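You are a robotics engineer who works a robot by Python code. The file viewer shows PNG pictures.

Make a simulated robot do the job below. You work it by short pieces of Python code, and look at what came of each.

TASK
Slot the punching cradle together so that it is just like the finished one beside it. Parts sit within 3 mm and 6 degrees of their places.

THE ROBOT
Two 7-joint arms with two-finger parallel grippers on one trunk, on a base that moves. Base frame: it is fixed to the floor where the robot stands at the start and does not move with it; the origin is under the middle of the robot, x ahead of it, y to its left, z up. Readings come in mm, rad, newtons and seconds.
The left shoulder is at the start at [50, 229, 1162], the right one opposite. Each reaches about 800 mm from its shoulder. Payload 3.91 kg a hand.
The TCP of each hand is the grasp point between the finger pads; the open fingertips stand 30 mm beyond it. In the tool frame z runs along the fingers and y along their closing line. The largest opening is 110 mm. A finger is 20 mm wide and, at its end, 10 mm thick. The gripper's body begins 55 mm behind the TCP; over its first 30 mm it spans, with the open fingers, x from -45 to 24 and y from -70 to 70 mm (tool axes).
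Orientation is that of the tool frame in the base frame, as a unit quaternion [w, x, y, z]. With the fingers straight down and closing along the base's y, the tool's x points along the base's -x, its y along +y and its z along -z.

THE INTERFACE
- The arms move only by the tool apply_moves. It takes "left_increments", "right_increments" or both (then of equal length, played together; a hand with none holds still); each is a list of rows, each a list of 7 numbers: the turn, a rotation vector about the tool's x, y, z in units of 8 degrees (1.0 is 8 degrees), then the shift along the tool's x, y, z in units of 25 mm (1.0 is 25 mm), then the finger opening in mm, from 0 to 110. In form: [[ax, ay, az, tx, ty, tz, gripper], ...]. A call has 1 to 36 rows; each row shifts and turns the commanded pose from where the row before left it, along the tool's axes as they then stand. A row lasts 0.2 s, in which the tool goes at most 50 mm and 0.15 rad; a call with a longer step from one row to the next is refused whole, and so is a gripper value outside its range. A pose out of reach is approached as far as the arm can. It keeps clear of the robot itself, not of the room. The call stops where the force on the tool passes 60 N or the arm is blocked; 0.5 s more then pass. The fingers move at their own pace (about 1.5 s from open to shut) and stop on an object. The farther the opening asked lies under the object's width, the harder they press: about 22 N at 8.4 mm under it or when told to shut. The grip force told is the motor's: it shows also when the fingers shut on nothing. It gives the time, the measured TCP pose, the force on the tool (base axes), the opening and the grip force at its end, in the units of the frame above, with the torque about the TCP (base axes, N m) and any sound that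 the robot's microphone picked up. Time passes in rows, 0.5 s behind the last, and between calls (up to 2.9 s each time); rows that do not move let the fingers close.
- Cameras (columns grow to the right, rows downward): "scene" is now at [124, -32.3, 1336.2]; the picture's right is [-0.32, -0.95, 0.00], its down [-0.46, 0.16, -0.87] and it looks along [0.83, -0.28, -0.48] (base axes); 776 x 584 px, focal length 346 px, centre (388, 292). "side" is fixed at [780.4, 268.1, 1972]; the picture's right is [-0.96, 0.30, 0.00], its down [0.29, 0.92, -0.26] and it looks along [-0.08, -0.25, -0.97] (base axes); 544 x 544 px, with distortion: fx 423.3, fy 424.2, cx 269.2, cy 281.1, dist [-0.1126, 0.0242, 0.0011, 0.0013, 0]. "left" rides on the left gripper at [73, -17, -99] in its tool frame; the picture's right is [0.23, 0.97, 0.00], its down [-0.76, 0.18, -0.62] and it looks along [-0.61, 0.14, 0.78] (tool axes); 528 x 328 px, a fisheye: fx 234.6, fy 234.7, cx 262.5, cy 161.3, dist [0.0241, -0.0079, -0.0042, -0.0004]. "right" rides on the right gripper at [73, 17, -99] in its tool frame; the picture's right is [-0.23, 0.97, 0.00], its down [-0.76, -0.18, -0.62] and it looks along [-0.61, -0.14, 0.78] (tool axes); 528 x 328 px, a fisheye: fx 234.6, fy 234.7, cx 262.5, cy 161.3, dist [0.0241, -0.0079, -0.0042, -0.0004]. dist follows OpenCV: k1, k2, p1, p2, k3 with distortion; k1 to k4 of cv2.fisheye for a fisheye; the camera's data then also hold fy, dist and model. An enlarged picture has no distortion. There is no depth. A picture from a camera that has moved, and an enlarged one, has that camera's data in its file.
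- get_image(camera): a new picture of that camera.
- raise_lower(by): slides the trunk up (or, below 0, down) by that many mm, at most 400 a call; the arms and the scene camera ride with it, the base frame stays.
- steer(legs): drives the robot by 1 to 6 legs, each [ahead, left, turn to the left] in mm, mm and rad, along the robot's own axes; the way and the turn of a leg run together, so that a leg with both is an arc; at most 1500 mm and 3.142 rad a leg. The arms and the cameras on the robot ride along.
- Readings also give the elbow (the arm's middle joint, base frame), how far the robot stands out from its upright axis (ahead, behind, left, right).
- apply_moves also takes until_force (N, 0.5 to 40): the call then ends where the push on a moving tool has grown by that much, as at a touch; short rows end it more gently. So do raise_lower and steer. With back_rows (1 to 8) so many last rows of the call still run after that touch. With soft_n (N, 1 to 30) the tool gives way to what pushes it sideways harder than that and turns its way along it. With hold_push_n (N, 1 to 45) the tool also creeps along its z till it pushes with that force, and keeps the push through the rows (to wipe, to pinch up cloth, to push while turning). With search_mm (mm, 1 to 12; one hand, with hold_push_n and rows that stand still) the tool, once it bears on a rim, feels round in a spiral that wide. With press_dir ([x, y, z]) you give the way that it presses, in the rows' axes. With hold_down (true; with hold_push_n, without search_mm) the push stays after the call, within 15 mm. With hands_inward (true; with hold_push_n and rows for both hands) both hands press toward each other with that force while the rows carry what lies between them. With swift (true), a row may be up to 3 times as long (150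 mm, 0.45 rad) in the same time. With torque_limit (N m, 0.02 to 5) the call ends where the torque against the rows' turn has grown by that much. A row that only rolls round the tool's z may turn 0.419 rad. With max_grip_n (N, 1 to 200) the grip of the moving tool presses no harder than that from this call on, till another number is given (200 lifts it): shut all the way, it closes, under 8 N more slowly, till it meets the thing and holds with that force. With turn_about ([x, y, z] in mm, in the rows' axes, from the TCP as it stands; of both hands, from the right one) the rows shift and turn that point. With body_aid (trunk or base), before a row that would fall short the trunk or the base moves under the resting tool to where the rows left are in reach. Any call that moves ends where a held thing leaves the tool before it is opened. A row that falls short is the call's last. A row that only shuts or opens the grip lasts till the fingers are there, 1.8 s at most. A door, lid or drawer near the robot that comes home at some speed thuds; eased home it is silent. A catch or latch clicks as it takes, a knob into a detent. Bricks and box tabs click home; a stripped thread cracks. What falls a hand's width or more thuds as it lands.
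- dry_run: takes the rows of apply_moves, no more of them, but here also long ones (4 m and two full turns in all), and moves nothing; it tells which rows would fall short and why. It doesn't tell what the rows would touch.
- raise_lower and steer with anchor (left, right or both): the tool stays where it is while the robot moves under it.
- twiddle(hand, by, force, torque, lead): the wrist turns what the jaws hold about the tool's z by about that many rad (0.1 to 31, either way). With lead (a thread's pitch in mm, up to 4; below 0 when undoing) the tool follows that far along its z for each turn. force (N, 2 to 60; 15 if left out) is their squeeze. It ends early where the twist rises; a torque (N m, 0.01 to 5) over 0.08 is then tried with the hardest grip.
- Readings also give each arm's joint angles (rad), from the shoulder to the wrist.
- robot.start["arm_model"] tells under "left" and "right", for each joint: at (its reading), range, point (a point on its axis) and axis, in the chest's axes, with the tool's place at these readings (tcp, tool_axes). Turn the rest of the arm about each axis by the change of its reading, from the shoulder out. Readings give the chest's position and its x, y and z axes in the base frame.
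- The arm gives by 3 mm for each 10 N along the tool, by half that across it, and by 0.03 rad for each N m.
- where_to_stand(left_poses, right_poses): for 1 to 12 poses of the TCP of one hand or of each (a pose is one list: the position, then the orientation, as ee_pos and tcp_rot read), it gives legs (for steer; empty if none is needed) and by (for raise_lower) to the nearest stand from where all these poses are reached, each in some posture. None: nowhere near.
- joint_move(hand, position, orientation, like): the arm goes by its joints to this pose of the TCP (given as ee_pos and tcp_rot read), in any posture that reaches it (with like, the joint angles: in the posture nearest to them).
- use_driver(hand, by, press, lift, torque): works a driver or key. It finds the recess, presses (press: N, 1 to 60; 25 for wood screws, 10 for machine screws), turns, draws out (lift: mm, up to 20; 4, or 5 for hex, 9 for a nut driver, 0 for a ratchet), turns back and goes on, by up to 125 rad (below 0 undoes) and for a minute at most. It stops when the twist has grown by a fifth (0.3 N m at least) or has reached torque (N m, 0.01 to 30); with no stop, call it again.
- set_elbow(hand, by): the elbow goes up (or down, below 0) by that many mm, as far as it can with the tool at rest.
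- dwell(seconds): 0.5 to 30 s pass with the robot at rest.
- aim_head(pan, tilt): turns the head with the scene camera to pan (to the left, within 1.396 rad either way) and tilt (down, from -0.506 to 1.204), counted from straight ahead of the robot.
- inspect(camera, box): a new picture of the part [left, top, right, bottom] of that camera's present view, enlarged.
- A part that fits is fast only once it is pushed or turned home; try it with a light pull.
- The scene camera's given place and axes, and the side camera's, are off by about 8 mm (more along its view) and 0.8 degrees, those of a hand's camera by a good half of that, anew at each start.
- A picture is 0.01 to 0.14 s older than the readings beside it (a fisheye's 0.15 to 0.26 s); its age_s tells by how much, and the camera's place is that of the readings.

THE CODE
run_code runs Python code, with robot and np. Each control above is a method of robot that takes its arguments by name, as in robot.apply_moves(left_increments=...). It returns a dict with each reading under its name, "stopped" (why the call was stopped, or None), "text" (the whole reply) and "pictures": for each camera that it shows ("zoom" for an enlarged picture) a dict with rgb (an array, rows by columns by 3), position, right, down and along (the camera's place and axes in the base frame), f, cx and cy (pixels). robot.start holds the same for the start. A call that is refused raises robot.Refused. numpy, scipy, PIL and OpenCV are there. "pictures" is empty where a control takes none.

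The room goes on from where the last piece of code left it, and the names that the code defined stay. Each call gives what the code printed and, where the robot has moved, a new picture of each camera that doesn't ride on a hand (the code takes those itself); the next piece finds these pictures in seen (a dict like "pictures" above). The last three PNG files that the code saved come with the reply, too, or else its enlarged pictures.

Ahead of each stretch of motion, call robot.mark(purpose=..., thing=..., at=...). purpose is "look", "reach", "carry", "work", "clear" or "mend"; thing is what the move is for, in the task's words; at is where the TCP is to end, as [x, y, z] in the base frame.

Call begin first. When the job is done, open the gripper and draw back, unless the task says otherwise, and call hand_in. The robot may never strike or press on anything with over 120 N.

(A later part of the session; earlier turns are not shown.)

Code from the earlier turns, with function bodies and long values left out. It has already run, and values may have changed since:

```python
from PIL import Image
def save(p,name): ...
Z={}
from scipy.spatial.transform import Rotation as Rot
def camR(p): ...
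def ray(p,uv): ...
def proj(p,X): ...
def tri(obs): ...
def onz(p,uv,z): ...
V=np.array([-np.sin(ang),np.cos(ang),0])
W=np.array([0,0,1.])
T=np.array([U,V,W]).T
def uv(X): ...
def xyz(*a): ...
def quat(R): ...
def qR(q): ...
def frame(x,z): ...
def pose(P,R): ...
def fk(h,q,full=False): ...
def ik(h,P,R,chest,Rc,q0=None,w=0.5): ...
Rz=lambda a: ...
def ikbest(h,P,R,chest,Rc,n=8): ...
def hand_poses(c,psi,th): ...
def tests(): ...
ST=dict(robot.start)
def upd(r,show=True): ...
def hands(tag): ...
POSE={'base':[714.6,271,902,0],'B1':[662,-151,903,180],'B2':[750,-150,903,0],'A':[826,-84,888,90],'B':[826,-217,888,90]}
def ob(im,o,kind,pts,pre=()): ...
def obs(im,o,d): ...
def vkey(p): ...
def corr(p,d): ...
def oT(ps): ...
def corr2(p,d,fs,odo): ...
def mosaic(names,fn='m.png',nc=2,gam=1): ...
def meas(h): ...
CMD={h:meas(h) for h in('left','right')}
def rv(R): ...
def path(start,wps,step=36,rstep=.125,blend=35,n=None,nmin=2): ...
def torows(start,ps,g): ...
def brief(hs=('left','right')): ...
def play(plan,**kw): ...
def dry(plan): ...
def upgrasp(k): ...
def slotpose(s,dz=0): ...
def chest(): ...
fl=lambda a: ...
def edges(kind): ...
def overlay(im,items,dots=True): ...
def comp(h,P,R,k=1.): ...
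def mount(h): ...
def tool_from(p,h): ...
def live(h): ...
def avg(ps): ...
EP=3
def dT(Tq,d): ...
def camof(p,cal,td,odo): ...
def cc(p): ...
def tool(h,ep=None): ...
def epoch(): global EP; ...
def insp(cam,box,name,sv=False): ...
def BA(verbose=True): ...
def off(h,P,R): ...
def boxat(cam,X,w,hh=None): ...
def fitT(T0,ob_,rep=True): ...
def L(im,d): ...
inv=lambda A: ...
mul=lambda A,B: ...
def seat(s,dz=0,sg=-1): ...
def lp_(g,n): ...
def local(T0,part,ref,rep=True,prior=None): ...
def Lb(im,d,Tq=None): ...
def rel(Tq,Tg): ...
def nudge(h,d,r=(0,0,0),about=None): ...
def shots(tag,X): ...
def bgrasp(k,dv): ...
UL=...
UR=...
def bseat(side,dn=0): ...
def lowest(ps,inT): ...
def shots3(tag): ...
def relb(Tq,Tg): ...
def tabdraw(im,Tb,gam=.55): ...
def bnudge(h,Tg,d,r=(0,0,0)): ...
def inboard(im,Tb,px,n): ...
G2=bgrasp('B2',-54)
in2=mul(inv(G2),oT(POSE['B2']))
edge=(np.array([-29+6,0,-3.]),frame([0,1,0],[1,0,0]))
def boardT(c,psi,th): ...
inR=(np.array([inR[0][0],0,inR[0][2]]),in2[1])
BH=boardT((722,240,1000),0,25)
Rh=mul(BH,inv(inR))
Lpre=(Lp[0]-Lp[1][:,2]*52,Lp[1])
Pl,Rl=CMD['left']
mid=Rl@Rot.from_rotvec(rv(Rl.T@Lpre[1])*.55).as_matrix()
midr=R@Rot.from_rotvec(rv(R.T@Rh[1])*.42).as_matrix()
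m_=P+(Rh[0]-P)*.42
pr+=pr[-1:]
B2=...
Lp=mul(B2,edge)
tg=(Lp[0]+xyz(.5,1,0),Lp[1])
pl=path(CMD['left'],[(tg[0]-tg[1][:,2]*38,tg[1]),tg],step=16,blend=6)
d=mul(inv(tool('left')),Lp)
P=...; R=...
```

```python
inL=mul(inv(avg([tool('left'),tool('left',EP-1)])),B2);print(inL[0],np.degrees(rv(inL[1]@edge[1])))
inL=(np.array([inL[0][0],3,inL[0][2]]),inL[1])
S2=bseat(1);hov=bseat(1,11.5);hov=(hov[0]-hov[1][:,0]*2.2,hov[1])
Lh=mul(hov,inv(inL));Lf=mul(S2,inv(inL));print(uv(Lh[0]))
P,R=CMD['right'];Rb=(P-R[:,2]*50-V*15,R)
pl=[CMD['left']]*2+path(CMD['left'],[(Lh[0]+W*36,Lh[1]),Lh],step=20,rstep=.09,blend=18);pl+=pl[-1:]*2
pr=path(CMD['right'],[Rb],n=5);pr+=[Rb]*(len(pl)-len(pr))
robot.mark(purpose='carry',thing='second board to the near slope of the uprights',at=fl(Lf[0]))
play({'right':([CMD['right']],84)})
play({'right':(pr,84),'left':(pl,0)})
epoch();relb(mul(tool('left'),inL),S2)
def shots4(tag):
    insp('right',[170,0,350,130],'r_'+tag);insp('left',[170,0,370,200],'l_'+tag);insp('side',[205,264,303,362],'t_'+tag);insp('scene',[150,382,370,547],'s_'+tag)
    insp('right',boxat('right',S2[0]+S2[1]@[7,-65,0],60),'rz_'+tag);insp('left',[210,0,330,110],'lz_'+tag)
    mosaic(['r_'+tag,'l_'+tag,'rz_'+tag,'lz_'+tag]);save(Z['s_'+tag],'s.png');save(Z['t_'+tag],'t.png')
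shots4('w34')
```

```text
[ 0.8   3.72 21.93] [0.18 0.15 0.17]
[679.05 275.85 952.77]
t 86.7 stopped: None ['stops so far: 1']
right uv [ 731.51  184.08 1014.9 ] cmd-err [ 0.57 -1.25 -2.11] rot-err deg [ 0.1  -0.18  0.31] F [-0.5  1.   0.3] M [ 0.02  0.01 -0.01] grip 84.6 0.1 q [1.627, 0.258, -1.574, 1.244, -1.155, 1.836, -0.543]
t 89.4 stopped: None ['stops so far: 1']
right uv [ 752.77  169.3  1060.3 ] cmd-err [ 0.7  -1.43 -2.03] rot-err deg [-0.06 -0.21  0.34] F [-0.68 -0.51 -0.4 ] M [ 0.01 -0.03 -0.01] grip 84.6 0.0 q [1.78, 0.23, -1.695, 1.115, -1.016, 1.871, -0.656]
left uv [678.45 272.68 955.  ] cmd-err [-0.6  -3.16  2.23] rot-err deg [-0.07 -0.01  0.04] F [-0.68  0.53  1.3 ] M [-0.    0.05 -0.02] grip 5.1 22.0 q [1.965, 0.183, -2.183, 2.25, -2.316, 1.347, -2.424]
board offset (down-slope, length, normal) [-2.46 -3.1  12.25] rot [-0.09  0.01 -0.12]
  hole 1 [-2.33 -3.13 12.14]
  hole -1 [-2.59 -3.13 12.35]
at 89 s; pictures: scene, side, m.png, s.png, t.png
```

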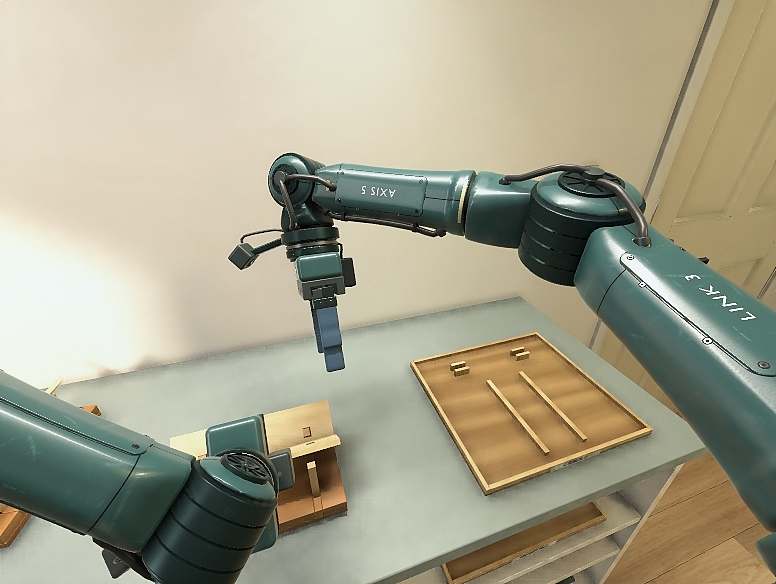

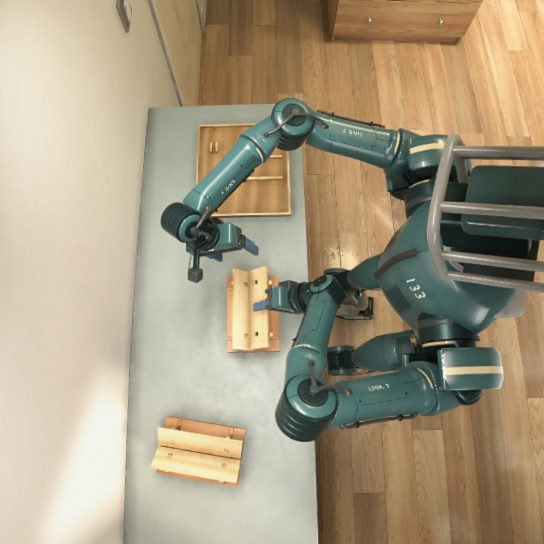

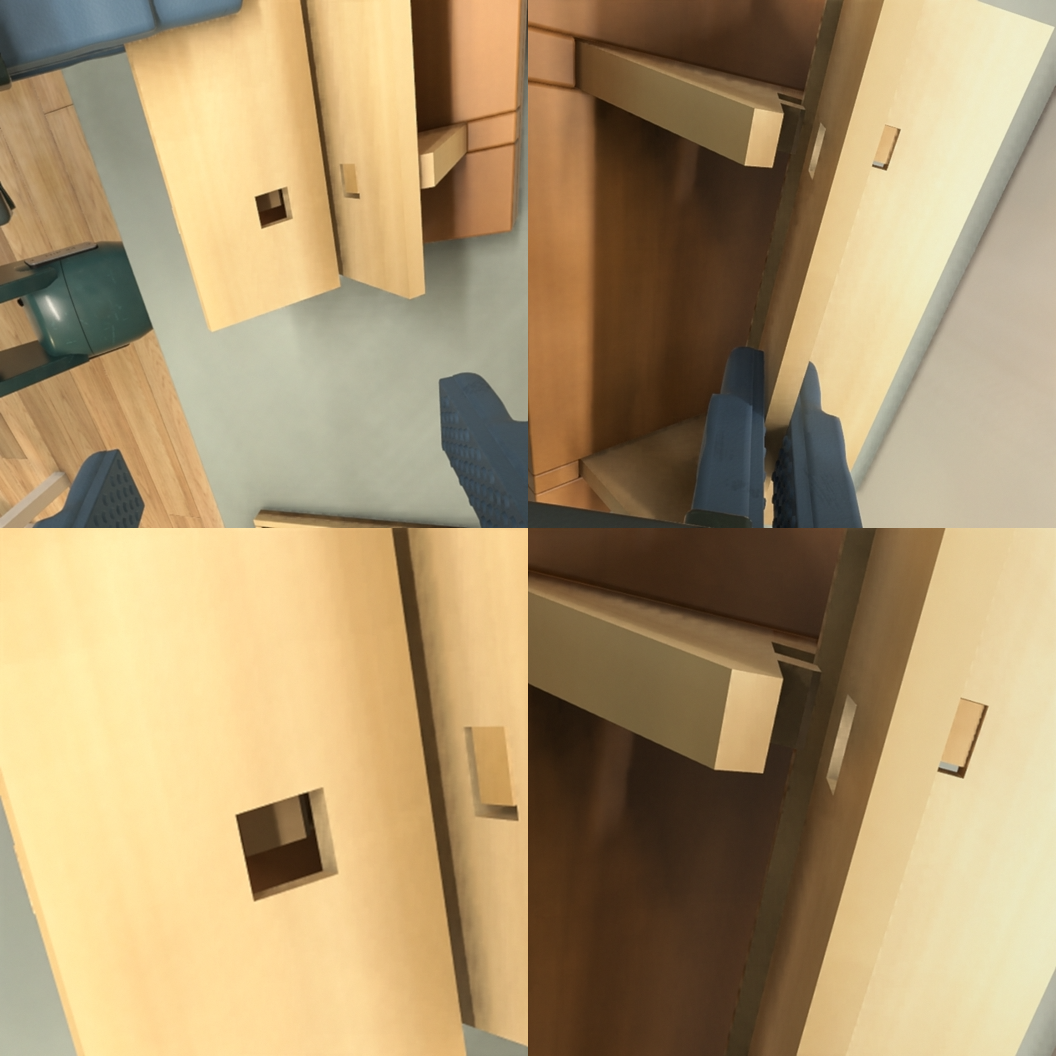

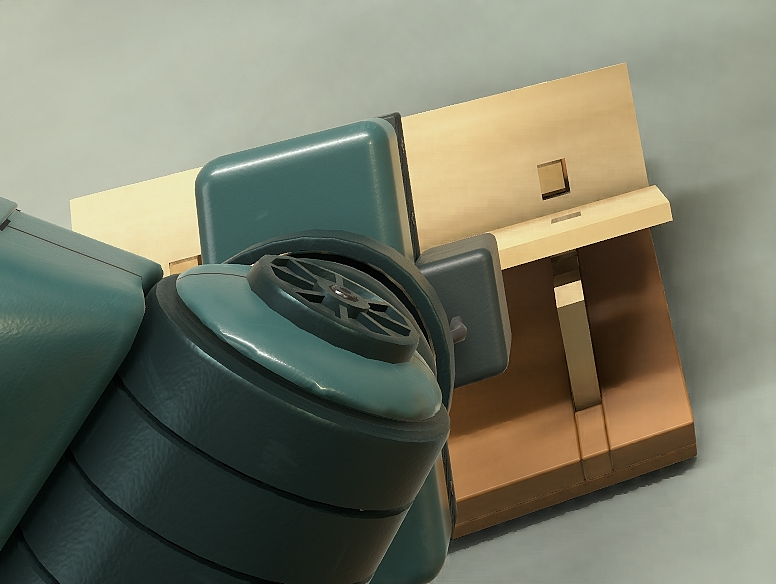

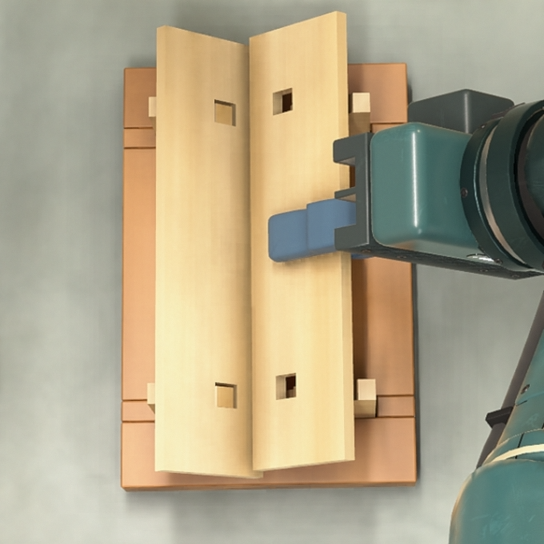

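```python
lfix={('hb',1,1,1):(319,167),('hb',1,-1,1):(329,173),('hb',1,-1,-1):(307,266),('hb',1,1,-1):(299,251)}
part=L('t_w34',{('wc',1,-1):(249,38),('wc',-1,-1):(336,11),('wc',1,1):(252,471),('wc',-1,1):(345,461),('wb',-1,1):(355,460),('h',-1,1,-1):(272,93),('h',-1,-1,-1):(292,88),('h',-1,-1,1):(292,110),('h',-1,1,1):(272,115),('h',1,1,-1):(275,376),('h',1,-1,-1):(296,373),('h',1,-1,1):(296,397),('h',1,1,1):(275,400)})\
+L('r_w34',{('wc',1,-1):(340,286),('wc',-1,-1):(215,332),('h',-1,1,1):(287,186),('h',-1,-1,1):(255,196),('h',-1,-1,-1):(261,228),('h',-1,1,-1):(293,218)})+L('s_w34',{('wc',1,-1):(654,184),('wc',-1,-1):(669,202),('wb',-1,-1):(672,221)})+L('lz_w34',lfix)
ref=Lb('t_w34',{('bc',1,-1):(124,68),('bc',-1,-1):(406,63),('bc',1,1):(120,487),('bc',-1,1):(416,482)})+Lb('r_w34',{('bc',1,-1):(513,231)})+Lb('r_w34',{('ut',-1,1):(434,186),('ut',-1,-1):(433,153)},UR)+Lb('s_w34',{('bc',-1,-1):(694,422)})+Lb('s_w34',{('ut',1,1):(584,299),('ut',1,-1):(557,306)},UR)+Lb('lz_w34',{('ut',1,-1):(204,141),('ut',1,1):(187,242),('ui',1,-1):(254,150),('ui',1,1):(235,245)},UL)
T2=local(bseat(1,12),part,ref);relb(T2,S2)
d=mul(inv(S2),T2);e=np.degrees(rv(d[1]));d=d[0]
if abs(d[:2]).max()<5 and abs(e).max()<1.2 and 9<d[2]<15:
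    tg=bnudge('left',S2,(-.8*d[0],-.8*d[1],7.6-d[2]),-.6*e)
    play({'left':(path(CMD['left'],[tg],n=2)+[tg]*2,0)})
    epoch();relb(mul(tool('left'),inL),S2);shots4('w35')
```

```text
res [-0.1 -0.3  0.5  0.5  0.6 -0.6 -0.4 -1.2 -0.5  0.6  0.2  0.1 -0.  -0.3  0.3  0.5  0.4  0.8  0.3  0.2 -0.3  0.1  0.   0.3  0.6  0.3  1.1  0.6 -2.8 -0.3  0.7
  0.   0.1  0.4  1.   0.6  0.5  0.3  1.   0.1 -0.4  0.1  0.1 -0.8  1.2 -2.  -0.1  2.8 -1.3  0.5  0.3 -2.3  0.3 -0.3 -0.8 -0.1  0.9 -0.2 -1.  -0.4 -1.4  0.
  0.4 -0.4 -0.  -1.  -0.9 -1.1  0.3  0.8  0.4  1.9 -0.4  0.3 -1.4 -0.8  1.4  0.9  0.3 -0.1] 
sd [0.24 0.08 0.12 0.09 0.28 0.12]
board offset (down-slope, length, normal) [-1.89 -2.92 11.19] rot [-0.34 -0.45 -0.04]
  hole 1 [-1.79 -2.96 10.86]
  hole -1 [-1.88 -2.96 11.64]
t 90.3 stopped: None ['stops so far: 1']
left uv [677.93 275.87 948.9 ] cmd-err [ 0.27 -2.27 -0.35] rot-err deg [-0.35 -0.19  0.22] F [-0.31  0.33  0.4 ] M [-0.04  0.01  0.  ] grip 5.1 21.6 q [1.958, 0.187, -2.196, 2.255, -2.332, 1.349, -2.414]
board offset (down-slope, length, normal) [-0.33 -0.01  8.01] rot [-0.23  0.07 -0.04]
  hole 1 [-0.29 -0.04  7.74]
  hole -1 [-0.38 -0.04  8.26]
at 90 s; pictures: scene, side, m.png, s.png, t.png
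```

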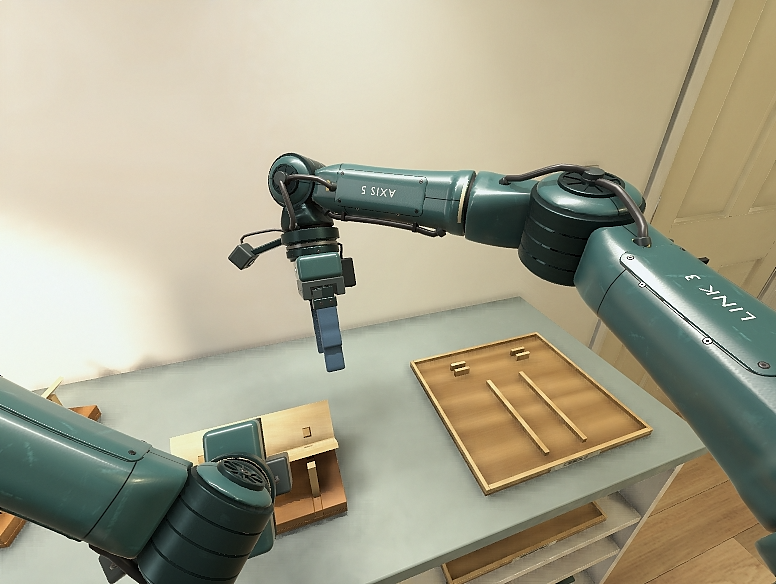

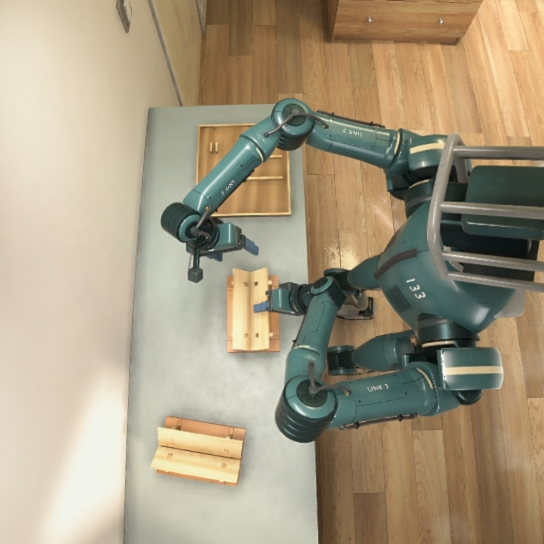

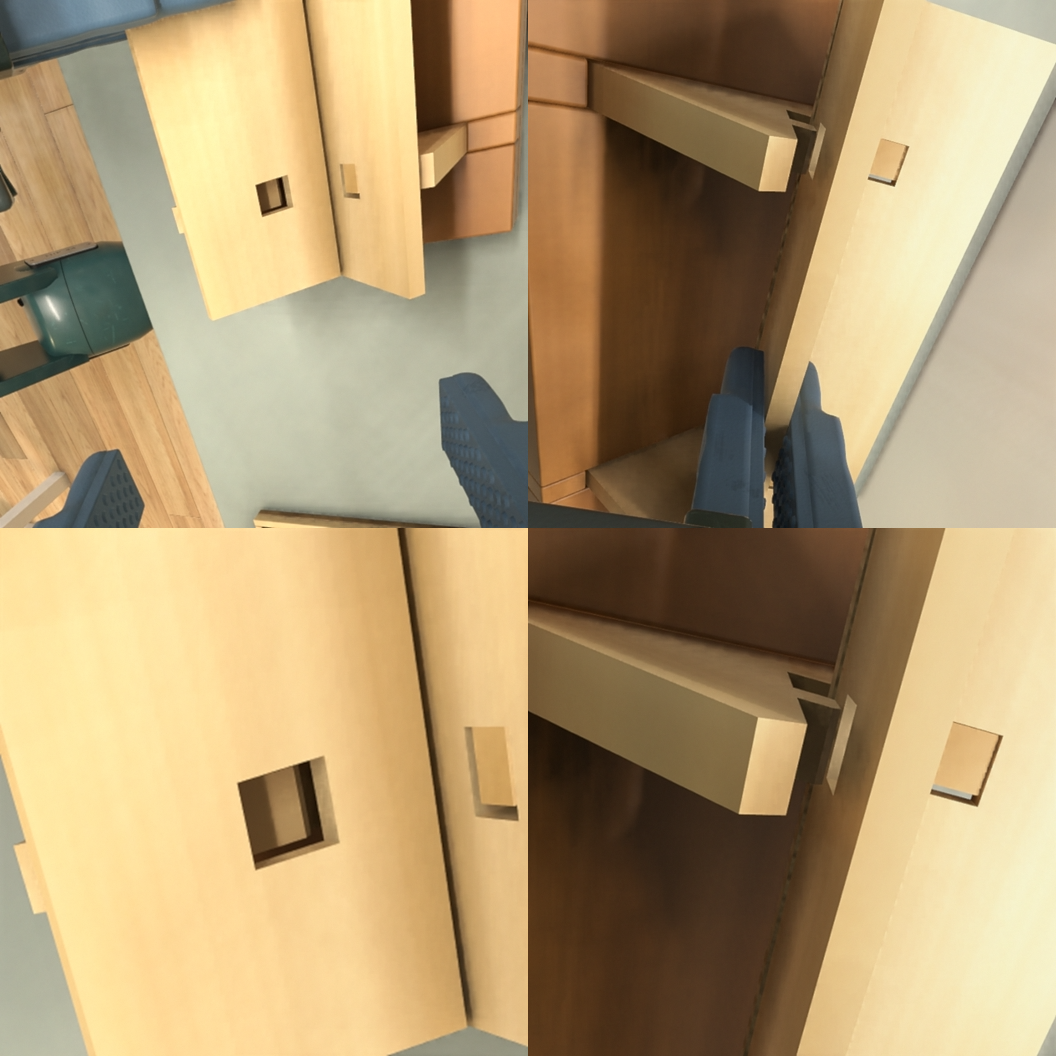

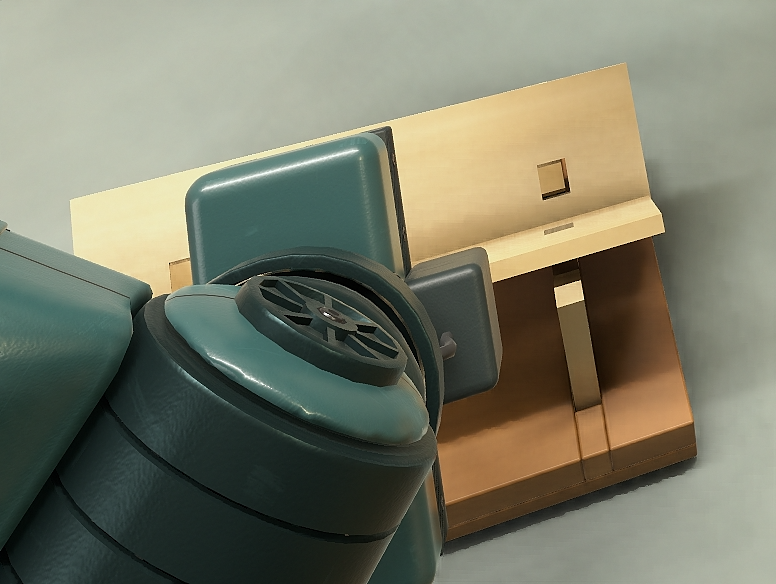

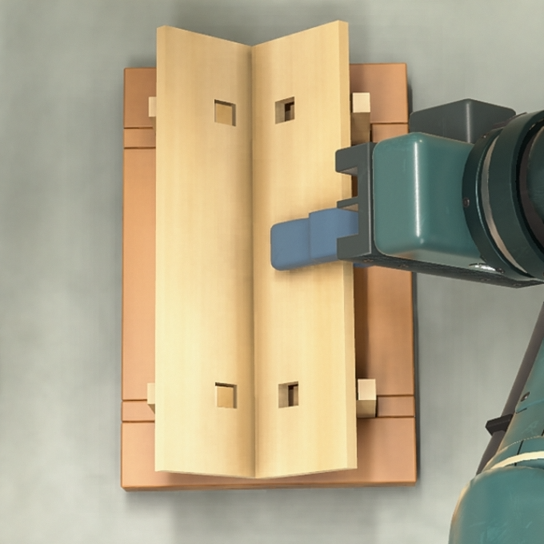

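```python
part=L('t_w35',{('wc',1,-1):(252,47),('wc',-1,-1):(338,21),('wc',1,1):(255,477),('wc',-1,1):(347,469),('wb',-1,1):(357,468),('h',-1,1,-1):(275,102),('h',-1,-1,-1):(294,97),('h',-1,-1,1):(294,119),('h',-1,1,1):(275,124),('h',1,1,-1):(278,384),('h',1,-1,-1):(299,381),('h',1,-1,1):(299,405),('h',1,1,1):(278,408)})\
+L('r_w35',{('wc',1,-1):(340,274),('wc',-1,-1):(216,320),('h',-1,1,1):(288,175),('h',-1,-1,1):(256,185),('h',-1,-1,-1):(262,217),('h',-1,1,-1):(293,207)})+L('s_w35',{('wc',1,-1):(646,196),('wc',-1,-1):(661,214),('wb',-1,-1):(664,233)})+L('lz_w35',lfix)
ref=[(i.replace('34','35'),X,p) for i,X,p in ref if i[0]!='l']+Lb('lz_w35',{('ut',1,-1):(230,189),('ut',1,1):(213,286),('ui',1,-1):(278,196),('ui',1,1):(259,287)},UL)
T2=local(bseat(1,7),part,ref);relb(T2,S2)
d=mul(inv(S2),T2);e=np.degrees(rv(d[1]));d=d[0]
if abs(d[:2]).max()<1 and abs(e[2])<.5:
    robot.mark(purpose='work',thing='press the second board onto the tabs',at=fl(Lf[0]))
    t1=bnudge('left',S2,(-.5*d[0],-.5*d[1],-1.2));tg=bnudge('left',S2,(-.5*d[0],-.5*d[1],-d[2]-1.4),(-.5*e[0],0,0))
    play({'left':(path(CMD['left'],[t1,tg],n=6,blend=.5)+[tg]*2,0)},until_force=5);print(ST.get('left_mean force'))
    epoch();relb(mul(tool('left'),inL),S2);shots4('w36')
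```

```text
res [-0.3 -0.3  0.5 -0.5  0.6  1.3 -0.1 -1.2 -0.3  0.5 -0.1 -0.   0.4 -0.4  0.8  0.3  0.1  0.6  0.1  0.4 -0.7  0.2 -0.4  0.4  0.4  0.4  1.2  1.5 -2.5  0.3  0.2
 -0.6 -0.1 -0.3  0.7  0.   0.9 -0.2  1.9 -0.1 -0.2  0.2  0.2 -0.7  1.  -1.9  0.2  3.1 -1.2  0.5 -0.1 -2.4  0.3 -0.4 -0.7 -0.3  1.  -0.4 -0.9 -0.6 -1.2  0.2
  0.4 -0.  -0.  -0.5 -1.1 -1.1  0.   0.8  0.2  1.9  0.4  0.5 -2.2 -0.6  2.1  0.4 -0.3 -0.2] 
sd [0.24 0.09 0.11 0.09 0.28 0.12]
board offset (down-slope, length, normal) [0.24 0.27 7.7 ] rot [-0.26 -0.08  0.06]
  hole 1 [0.18 0.25 7.41]
  hole -1 [0.32 0.25 8.  ]
t 92.1 stopped: None ['stops so far: 1']
left uv [671.71 277.16 943.5 ] cmd-err [ 0.56 -0.73  0.59] rot-err deg [-0.14 -0.18 -0.01] F [1.62 0.17 2.  ] M [-0.05 -0.06  0.01] grip 5.1 22.4 q [1.944, 0.178, -2.206, 2.265, -2.351, 1.361, -2.395]
[1.6, -1.15, 2.25]
board offset (down-slope, length, normal) [-0.11  0.73 -0.43] rot [ 0.18  0.11 -0.11]
  hole 1 [-0.    0.74 -0.25]
  hole -1 [-0.25  0.74 -0.64]
at 92 s; pictures: scene, side, m.png, s.png, t.png
```

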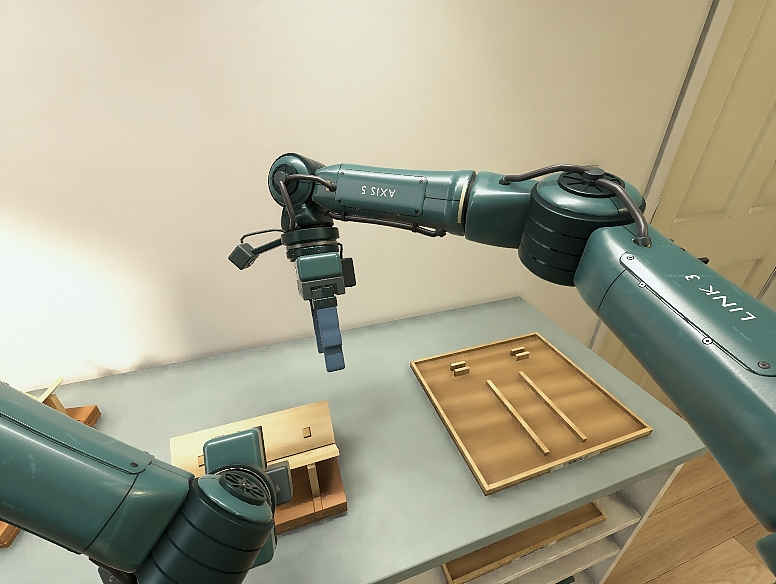

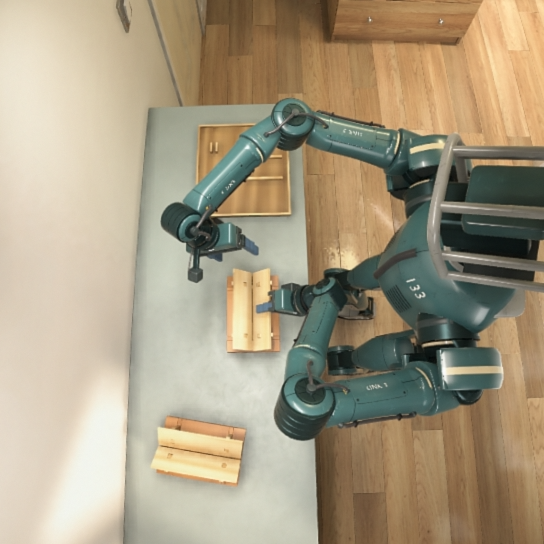

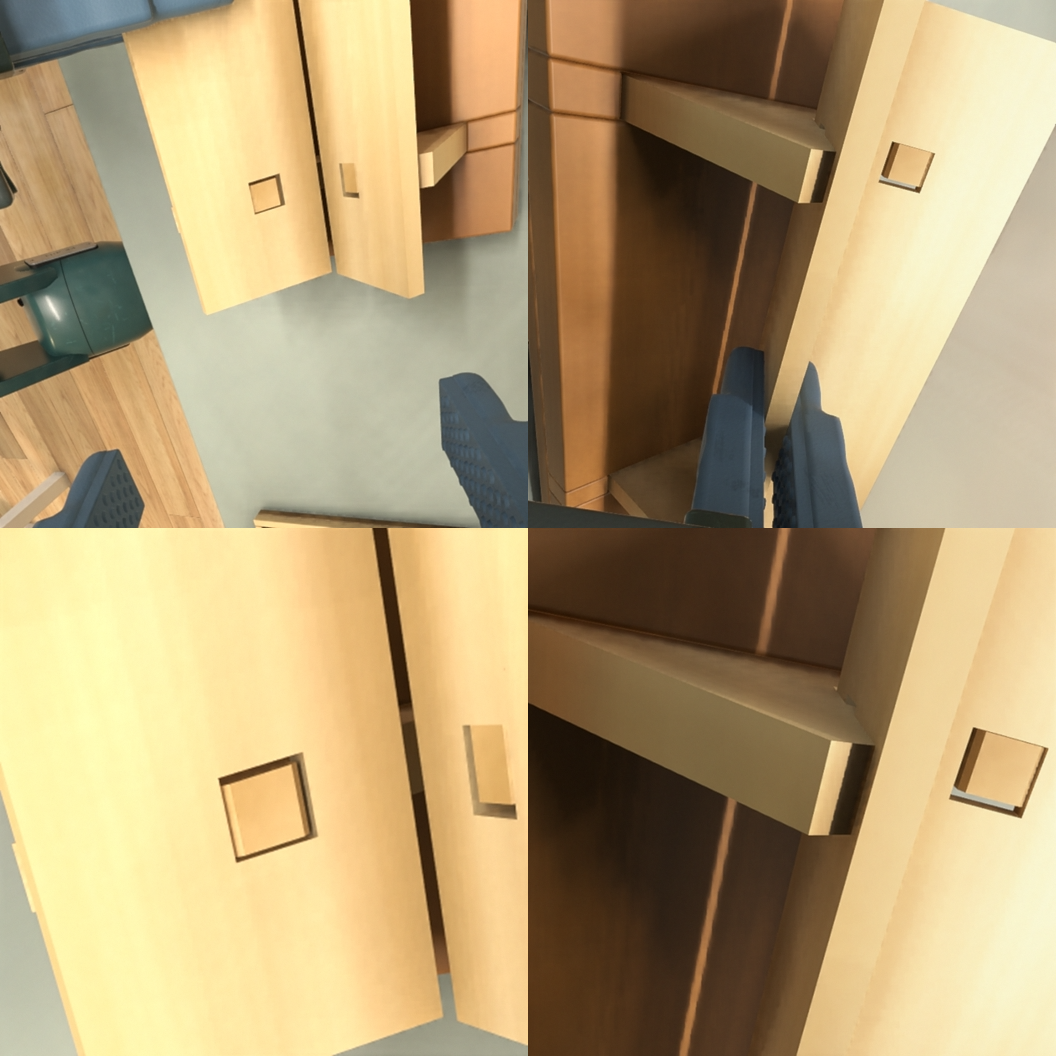

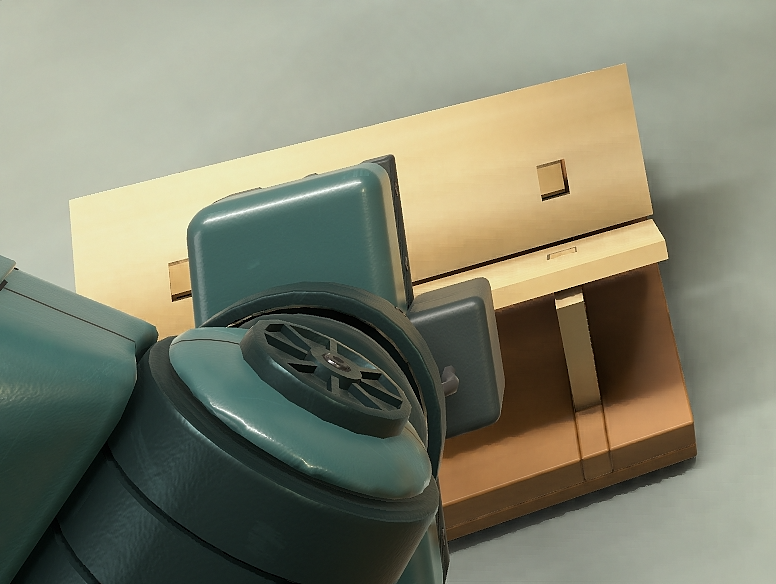

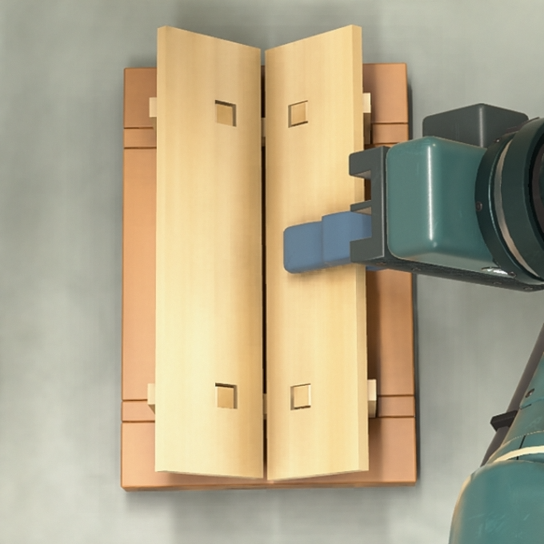

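```python
ease=bnudge('left',S2,(0,0,.7));P,R=ease
Rend=Rot.from_rotvec(V*np.radians(18)).as_matrix()@R
Lend=(xyz(632,345,1050),Rend)
pl=path(ease,[(P-R[:,2]*62,R),Lend],step=24,blend=14)
Pr,Rr=CMD['right'];Rend_=(xyz(715,70,1085),Rr)
pr=path(CMD['right'],[Rend_],n=len(pl))
Bi=inv(S2)
for p in pl: print((Bi[0]+Bi[1]@(p[0]+p[1]@[0,-13,30])).round(),end=' ')
r=robot.dry_run(left_increments=torows(CMD['left'],[ease]+pl,26),right_increments=torows(CMD['right'],[CMD['right']]+pr,84));print(r['text'])
if r['text'].startswith('every row'):
    robot.mark(purpose='clear',thing='second board and the assembled punching cradle',at=fl(Lend[0]))
    play({'left':([ease],26)})
    if ST['left_grip_width']>22:
        play({'left':(pl,[26]*(len(pl)-3)+[45,65,80]),'right':(pr,84)})
    epoch()
    insp('side',[205,264,303,362],'t_end');insp('side',[149,401,247,499],'t_mod');mosaic(['t_end','t_mod'])
    insp('scene',[150,382,370,577],'s_end',1);insp('left',boxat('left',xyz(711,277,915),230),'l_end',1)
```

```text
[  3.   1. -16.] [-11.   1. -16.] [-35.   1. -16.] [-55.   6. -14.] [-68.  21.  -5.] [-79.  38.   5.] [-91.  56.  15.] [-98.  66.  21.] [-101.   69.   23.] every row is in reach
t 92.9 stopped: None ['stops so far: 1']
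left uv [671.49 277.2  943.4 ] cmd-err [-0.15 -0.7  -0.  ] rot-err deg [-0.16 -0.03 -0.01] F [0.49 0.46 0.1 ] M [-0.05  0.02 -0.01] grip 26.3 0.1 q [1.944, 0.178, -2.206, 2.265, -2.349, 1.361, -2.395]
t 95.2 stopped: None ['stops so far: 1']
left uv [ 632.79  344.7  1050.3 ] cmd-err [ 0.79 -0.3   0.3 ] rot-err deg [-0.01 -0.05 -0.4 ] F [ 0.45  0.24 -0.3 ] M [ 0.   -0.01 -0.03] grip 79.7 0.1 q [2.241, 0.625, -1.97, 2.4, -1.669, 1.265, -2.96]
right uv [ 715.86   67.58 1084.3 ] cmd-err [ 0.86 -2.42 -0.7 ] rot-err deg [ 0.06 -0.19  0.15] F [-0.84  0.38  0.7 ] M [-0.02  0.    0.  ] grip 84.6 0.1 q [1.894, 0.567, -1.756, 1.452, -0.965, 1.876, -0.667]
at 95 s; pictures: scene, side, m.png, s_end.png, l_end.png
```

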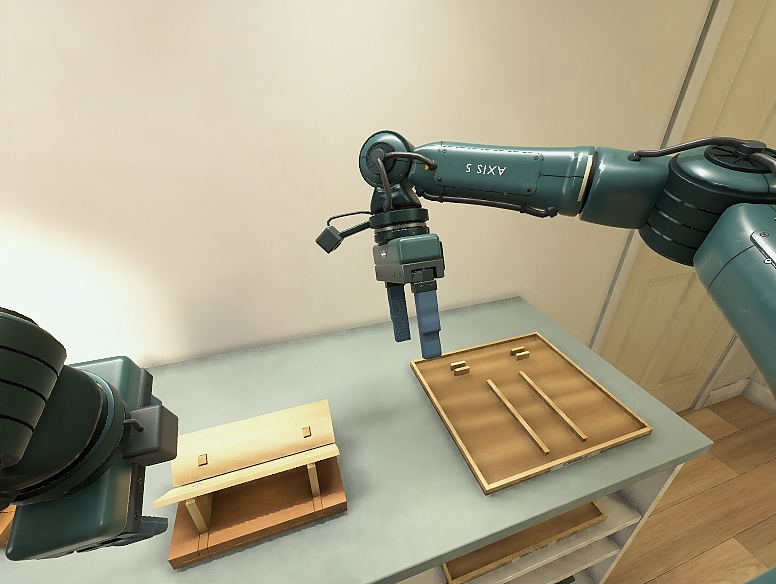

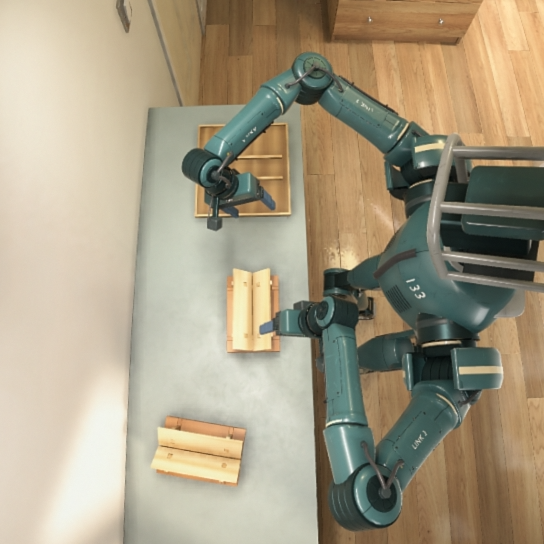

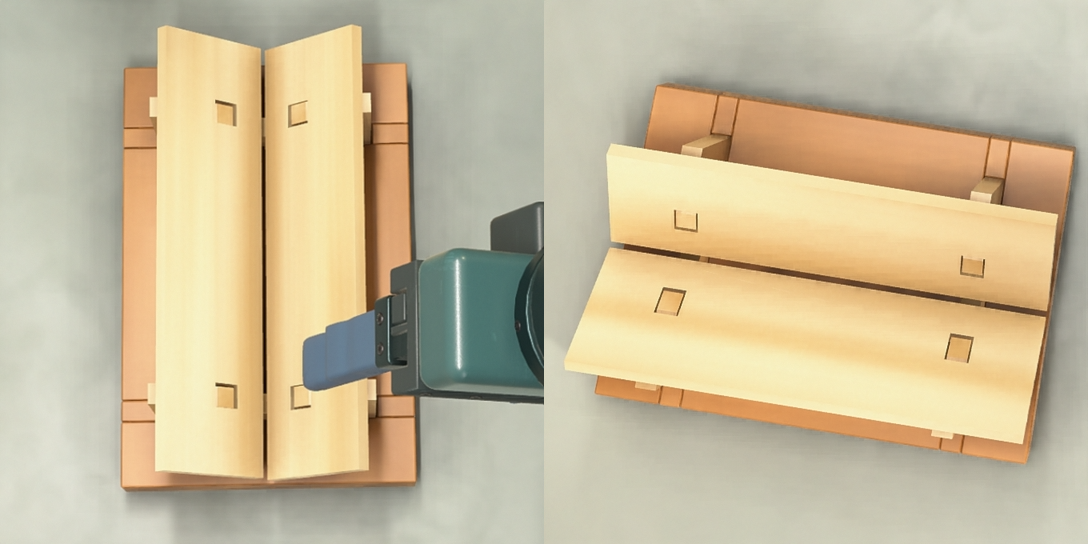

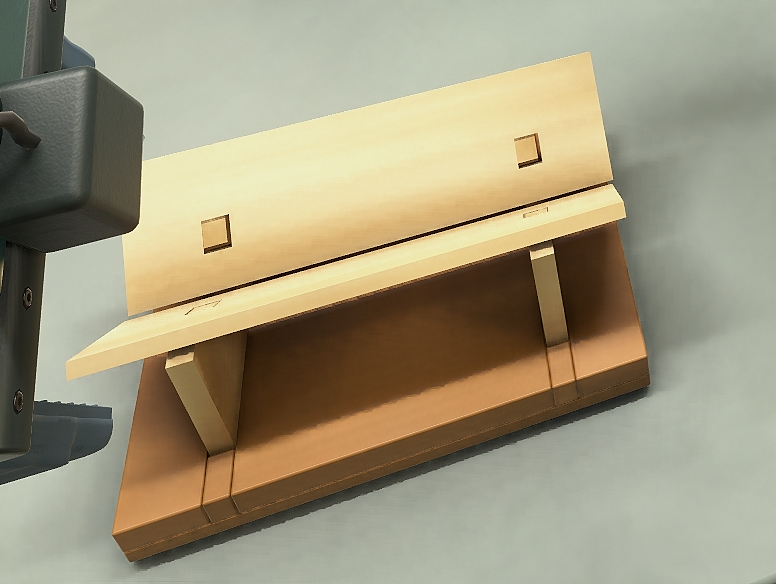

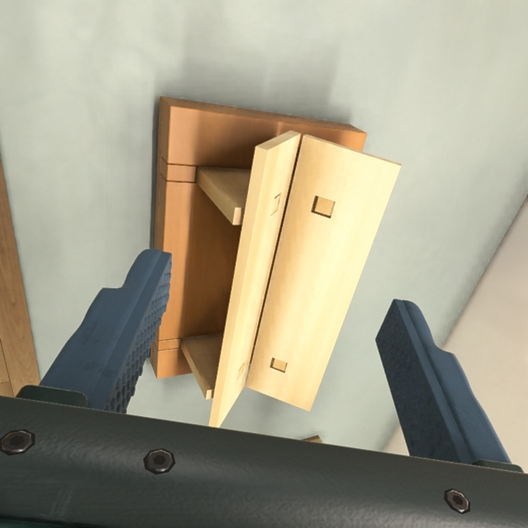

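```python
B0=oT(POSE['base'])
MB=fitT((xyz(800,620,883),T@Rz(np.radians(82))),L('t_model',{('bc',1,1):(461,439),('bc',-1,1):(504,160),('bc',-1,-1):(132,105),('bc',1,-1):(77,378)})+L('s_model',{('bc',1,1):(91,436),('bc',-1,1):(389,460),('bc',-1,-1):(702,221)}))
to=lambda Tq:mul(MB,mul(inv(B0),Tq))
M1=fitT(to(bseat(-1)),L('s_model2',{('wc',-1,-1):(46,167),('wb',-1,-1):(36,181),('wc',1,-1):(305,338),('wb',1,-1):(296,353)})+L('t_model',{('wc',1,1):(89,249),('wc',1,-1):(478,310),('wb',-1,-1):(457,422),('wb',-1,1):(50,357)}))
M2=fitT(to(bseat(1)),L('s_model2',{('wc',-1,1):(406,191),('wb',-1,1):(434,210),('wc',1,1):(316,339),('wb',1,1):(342,358)})+L('t_model',{('wc',1,-1):(90,242),('wc',1,1):(480,304),('wb',-1,1):(490,219),('wb',-1,-1):(90,156)}))
E1=fitT(bseat(-1),L('t_end',{('wc',1,1):(261,50),('wc',-1,1):(167,26),('wb',-1,1):(158,27),('wc',1,-1):(263,479),('wb',-1,-1):(155,470)})+L('s_end',{('wc',-1,1):(590,52),('wc',1,1):(613,180),('wc',1,-1):(128,315)}))
E2=fitT(bseat(1),L('t_end',{('wc',1,-1):(265,50),('wc',-1,-1):(352,25),('wb',-1,-1):(361,26),('wc',1,1):(268,480),('wb',-1,1):(369,470)})+L('s_end',{('wc',-1,1):(66,362),('wb',-1,1):(68,380),('wc',1,1):(126,321),('wc',1,-1):(611,185),('wc',-1,-1):(624,202),('wb',-1,-1):(626,218)}))
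rel(to(E1),M1);rel(to(E2),M2)
Image.fromarray(overlay('s_model2',[('up',to(UL)),('board',to(E1)),('board',to(E2))])).save('o.png')
```

```text
res [ 0.1 -0.9 -1.5  0.4 -0.6 -0.8  0.3 -0.2 -0.9  0.2 -0.3  0.4 -0.1 -0. ]
res [-1.  -1.2  0.6  0.5  0.4  0.4  0.3  0.1  0.5 -0.1 -0.3  0.2  0.2  0.3 -0.1  0.1]
res [ 0.1  0.6 -0.7 -0.1  0.1  0.4  0.6 -1.2  1.   0.8 -0.8  0.1 -0.8 -0.6  1.3  0.1]
res [-0.3 -0.9 -0.1 -0.6  0.3  1.2 -0.4 -1.2  0.1  1.   0.2  0.3 -0.1  0.1 -0.4 -0.2]
res [ 0.2  0.5 -0.2 -0.5  0.2  1.  -0.3 -0.5 -0.5 -0.2  0.5 -0.1 -0.4  0.4 -1.   0.4  1.3 -0.5 -0.3  0.2  0.5 -0.3]
offset uvz [ 0.24 -0.97 -0.73] rot deg about u,v,z [0.47 0.23 0.04]
offset uvz [ 0.   -0.09 -1.91] rot deg about u,v,z [0.51 0.24 0.11]
at 95 s; pictures: o.png
```

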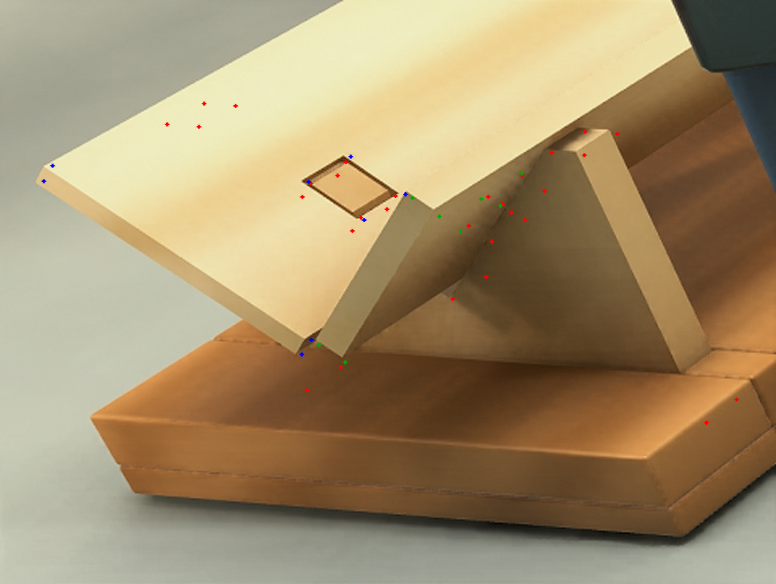

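Request:
hand_in()

```text
Handed in.
```

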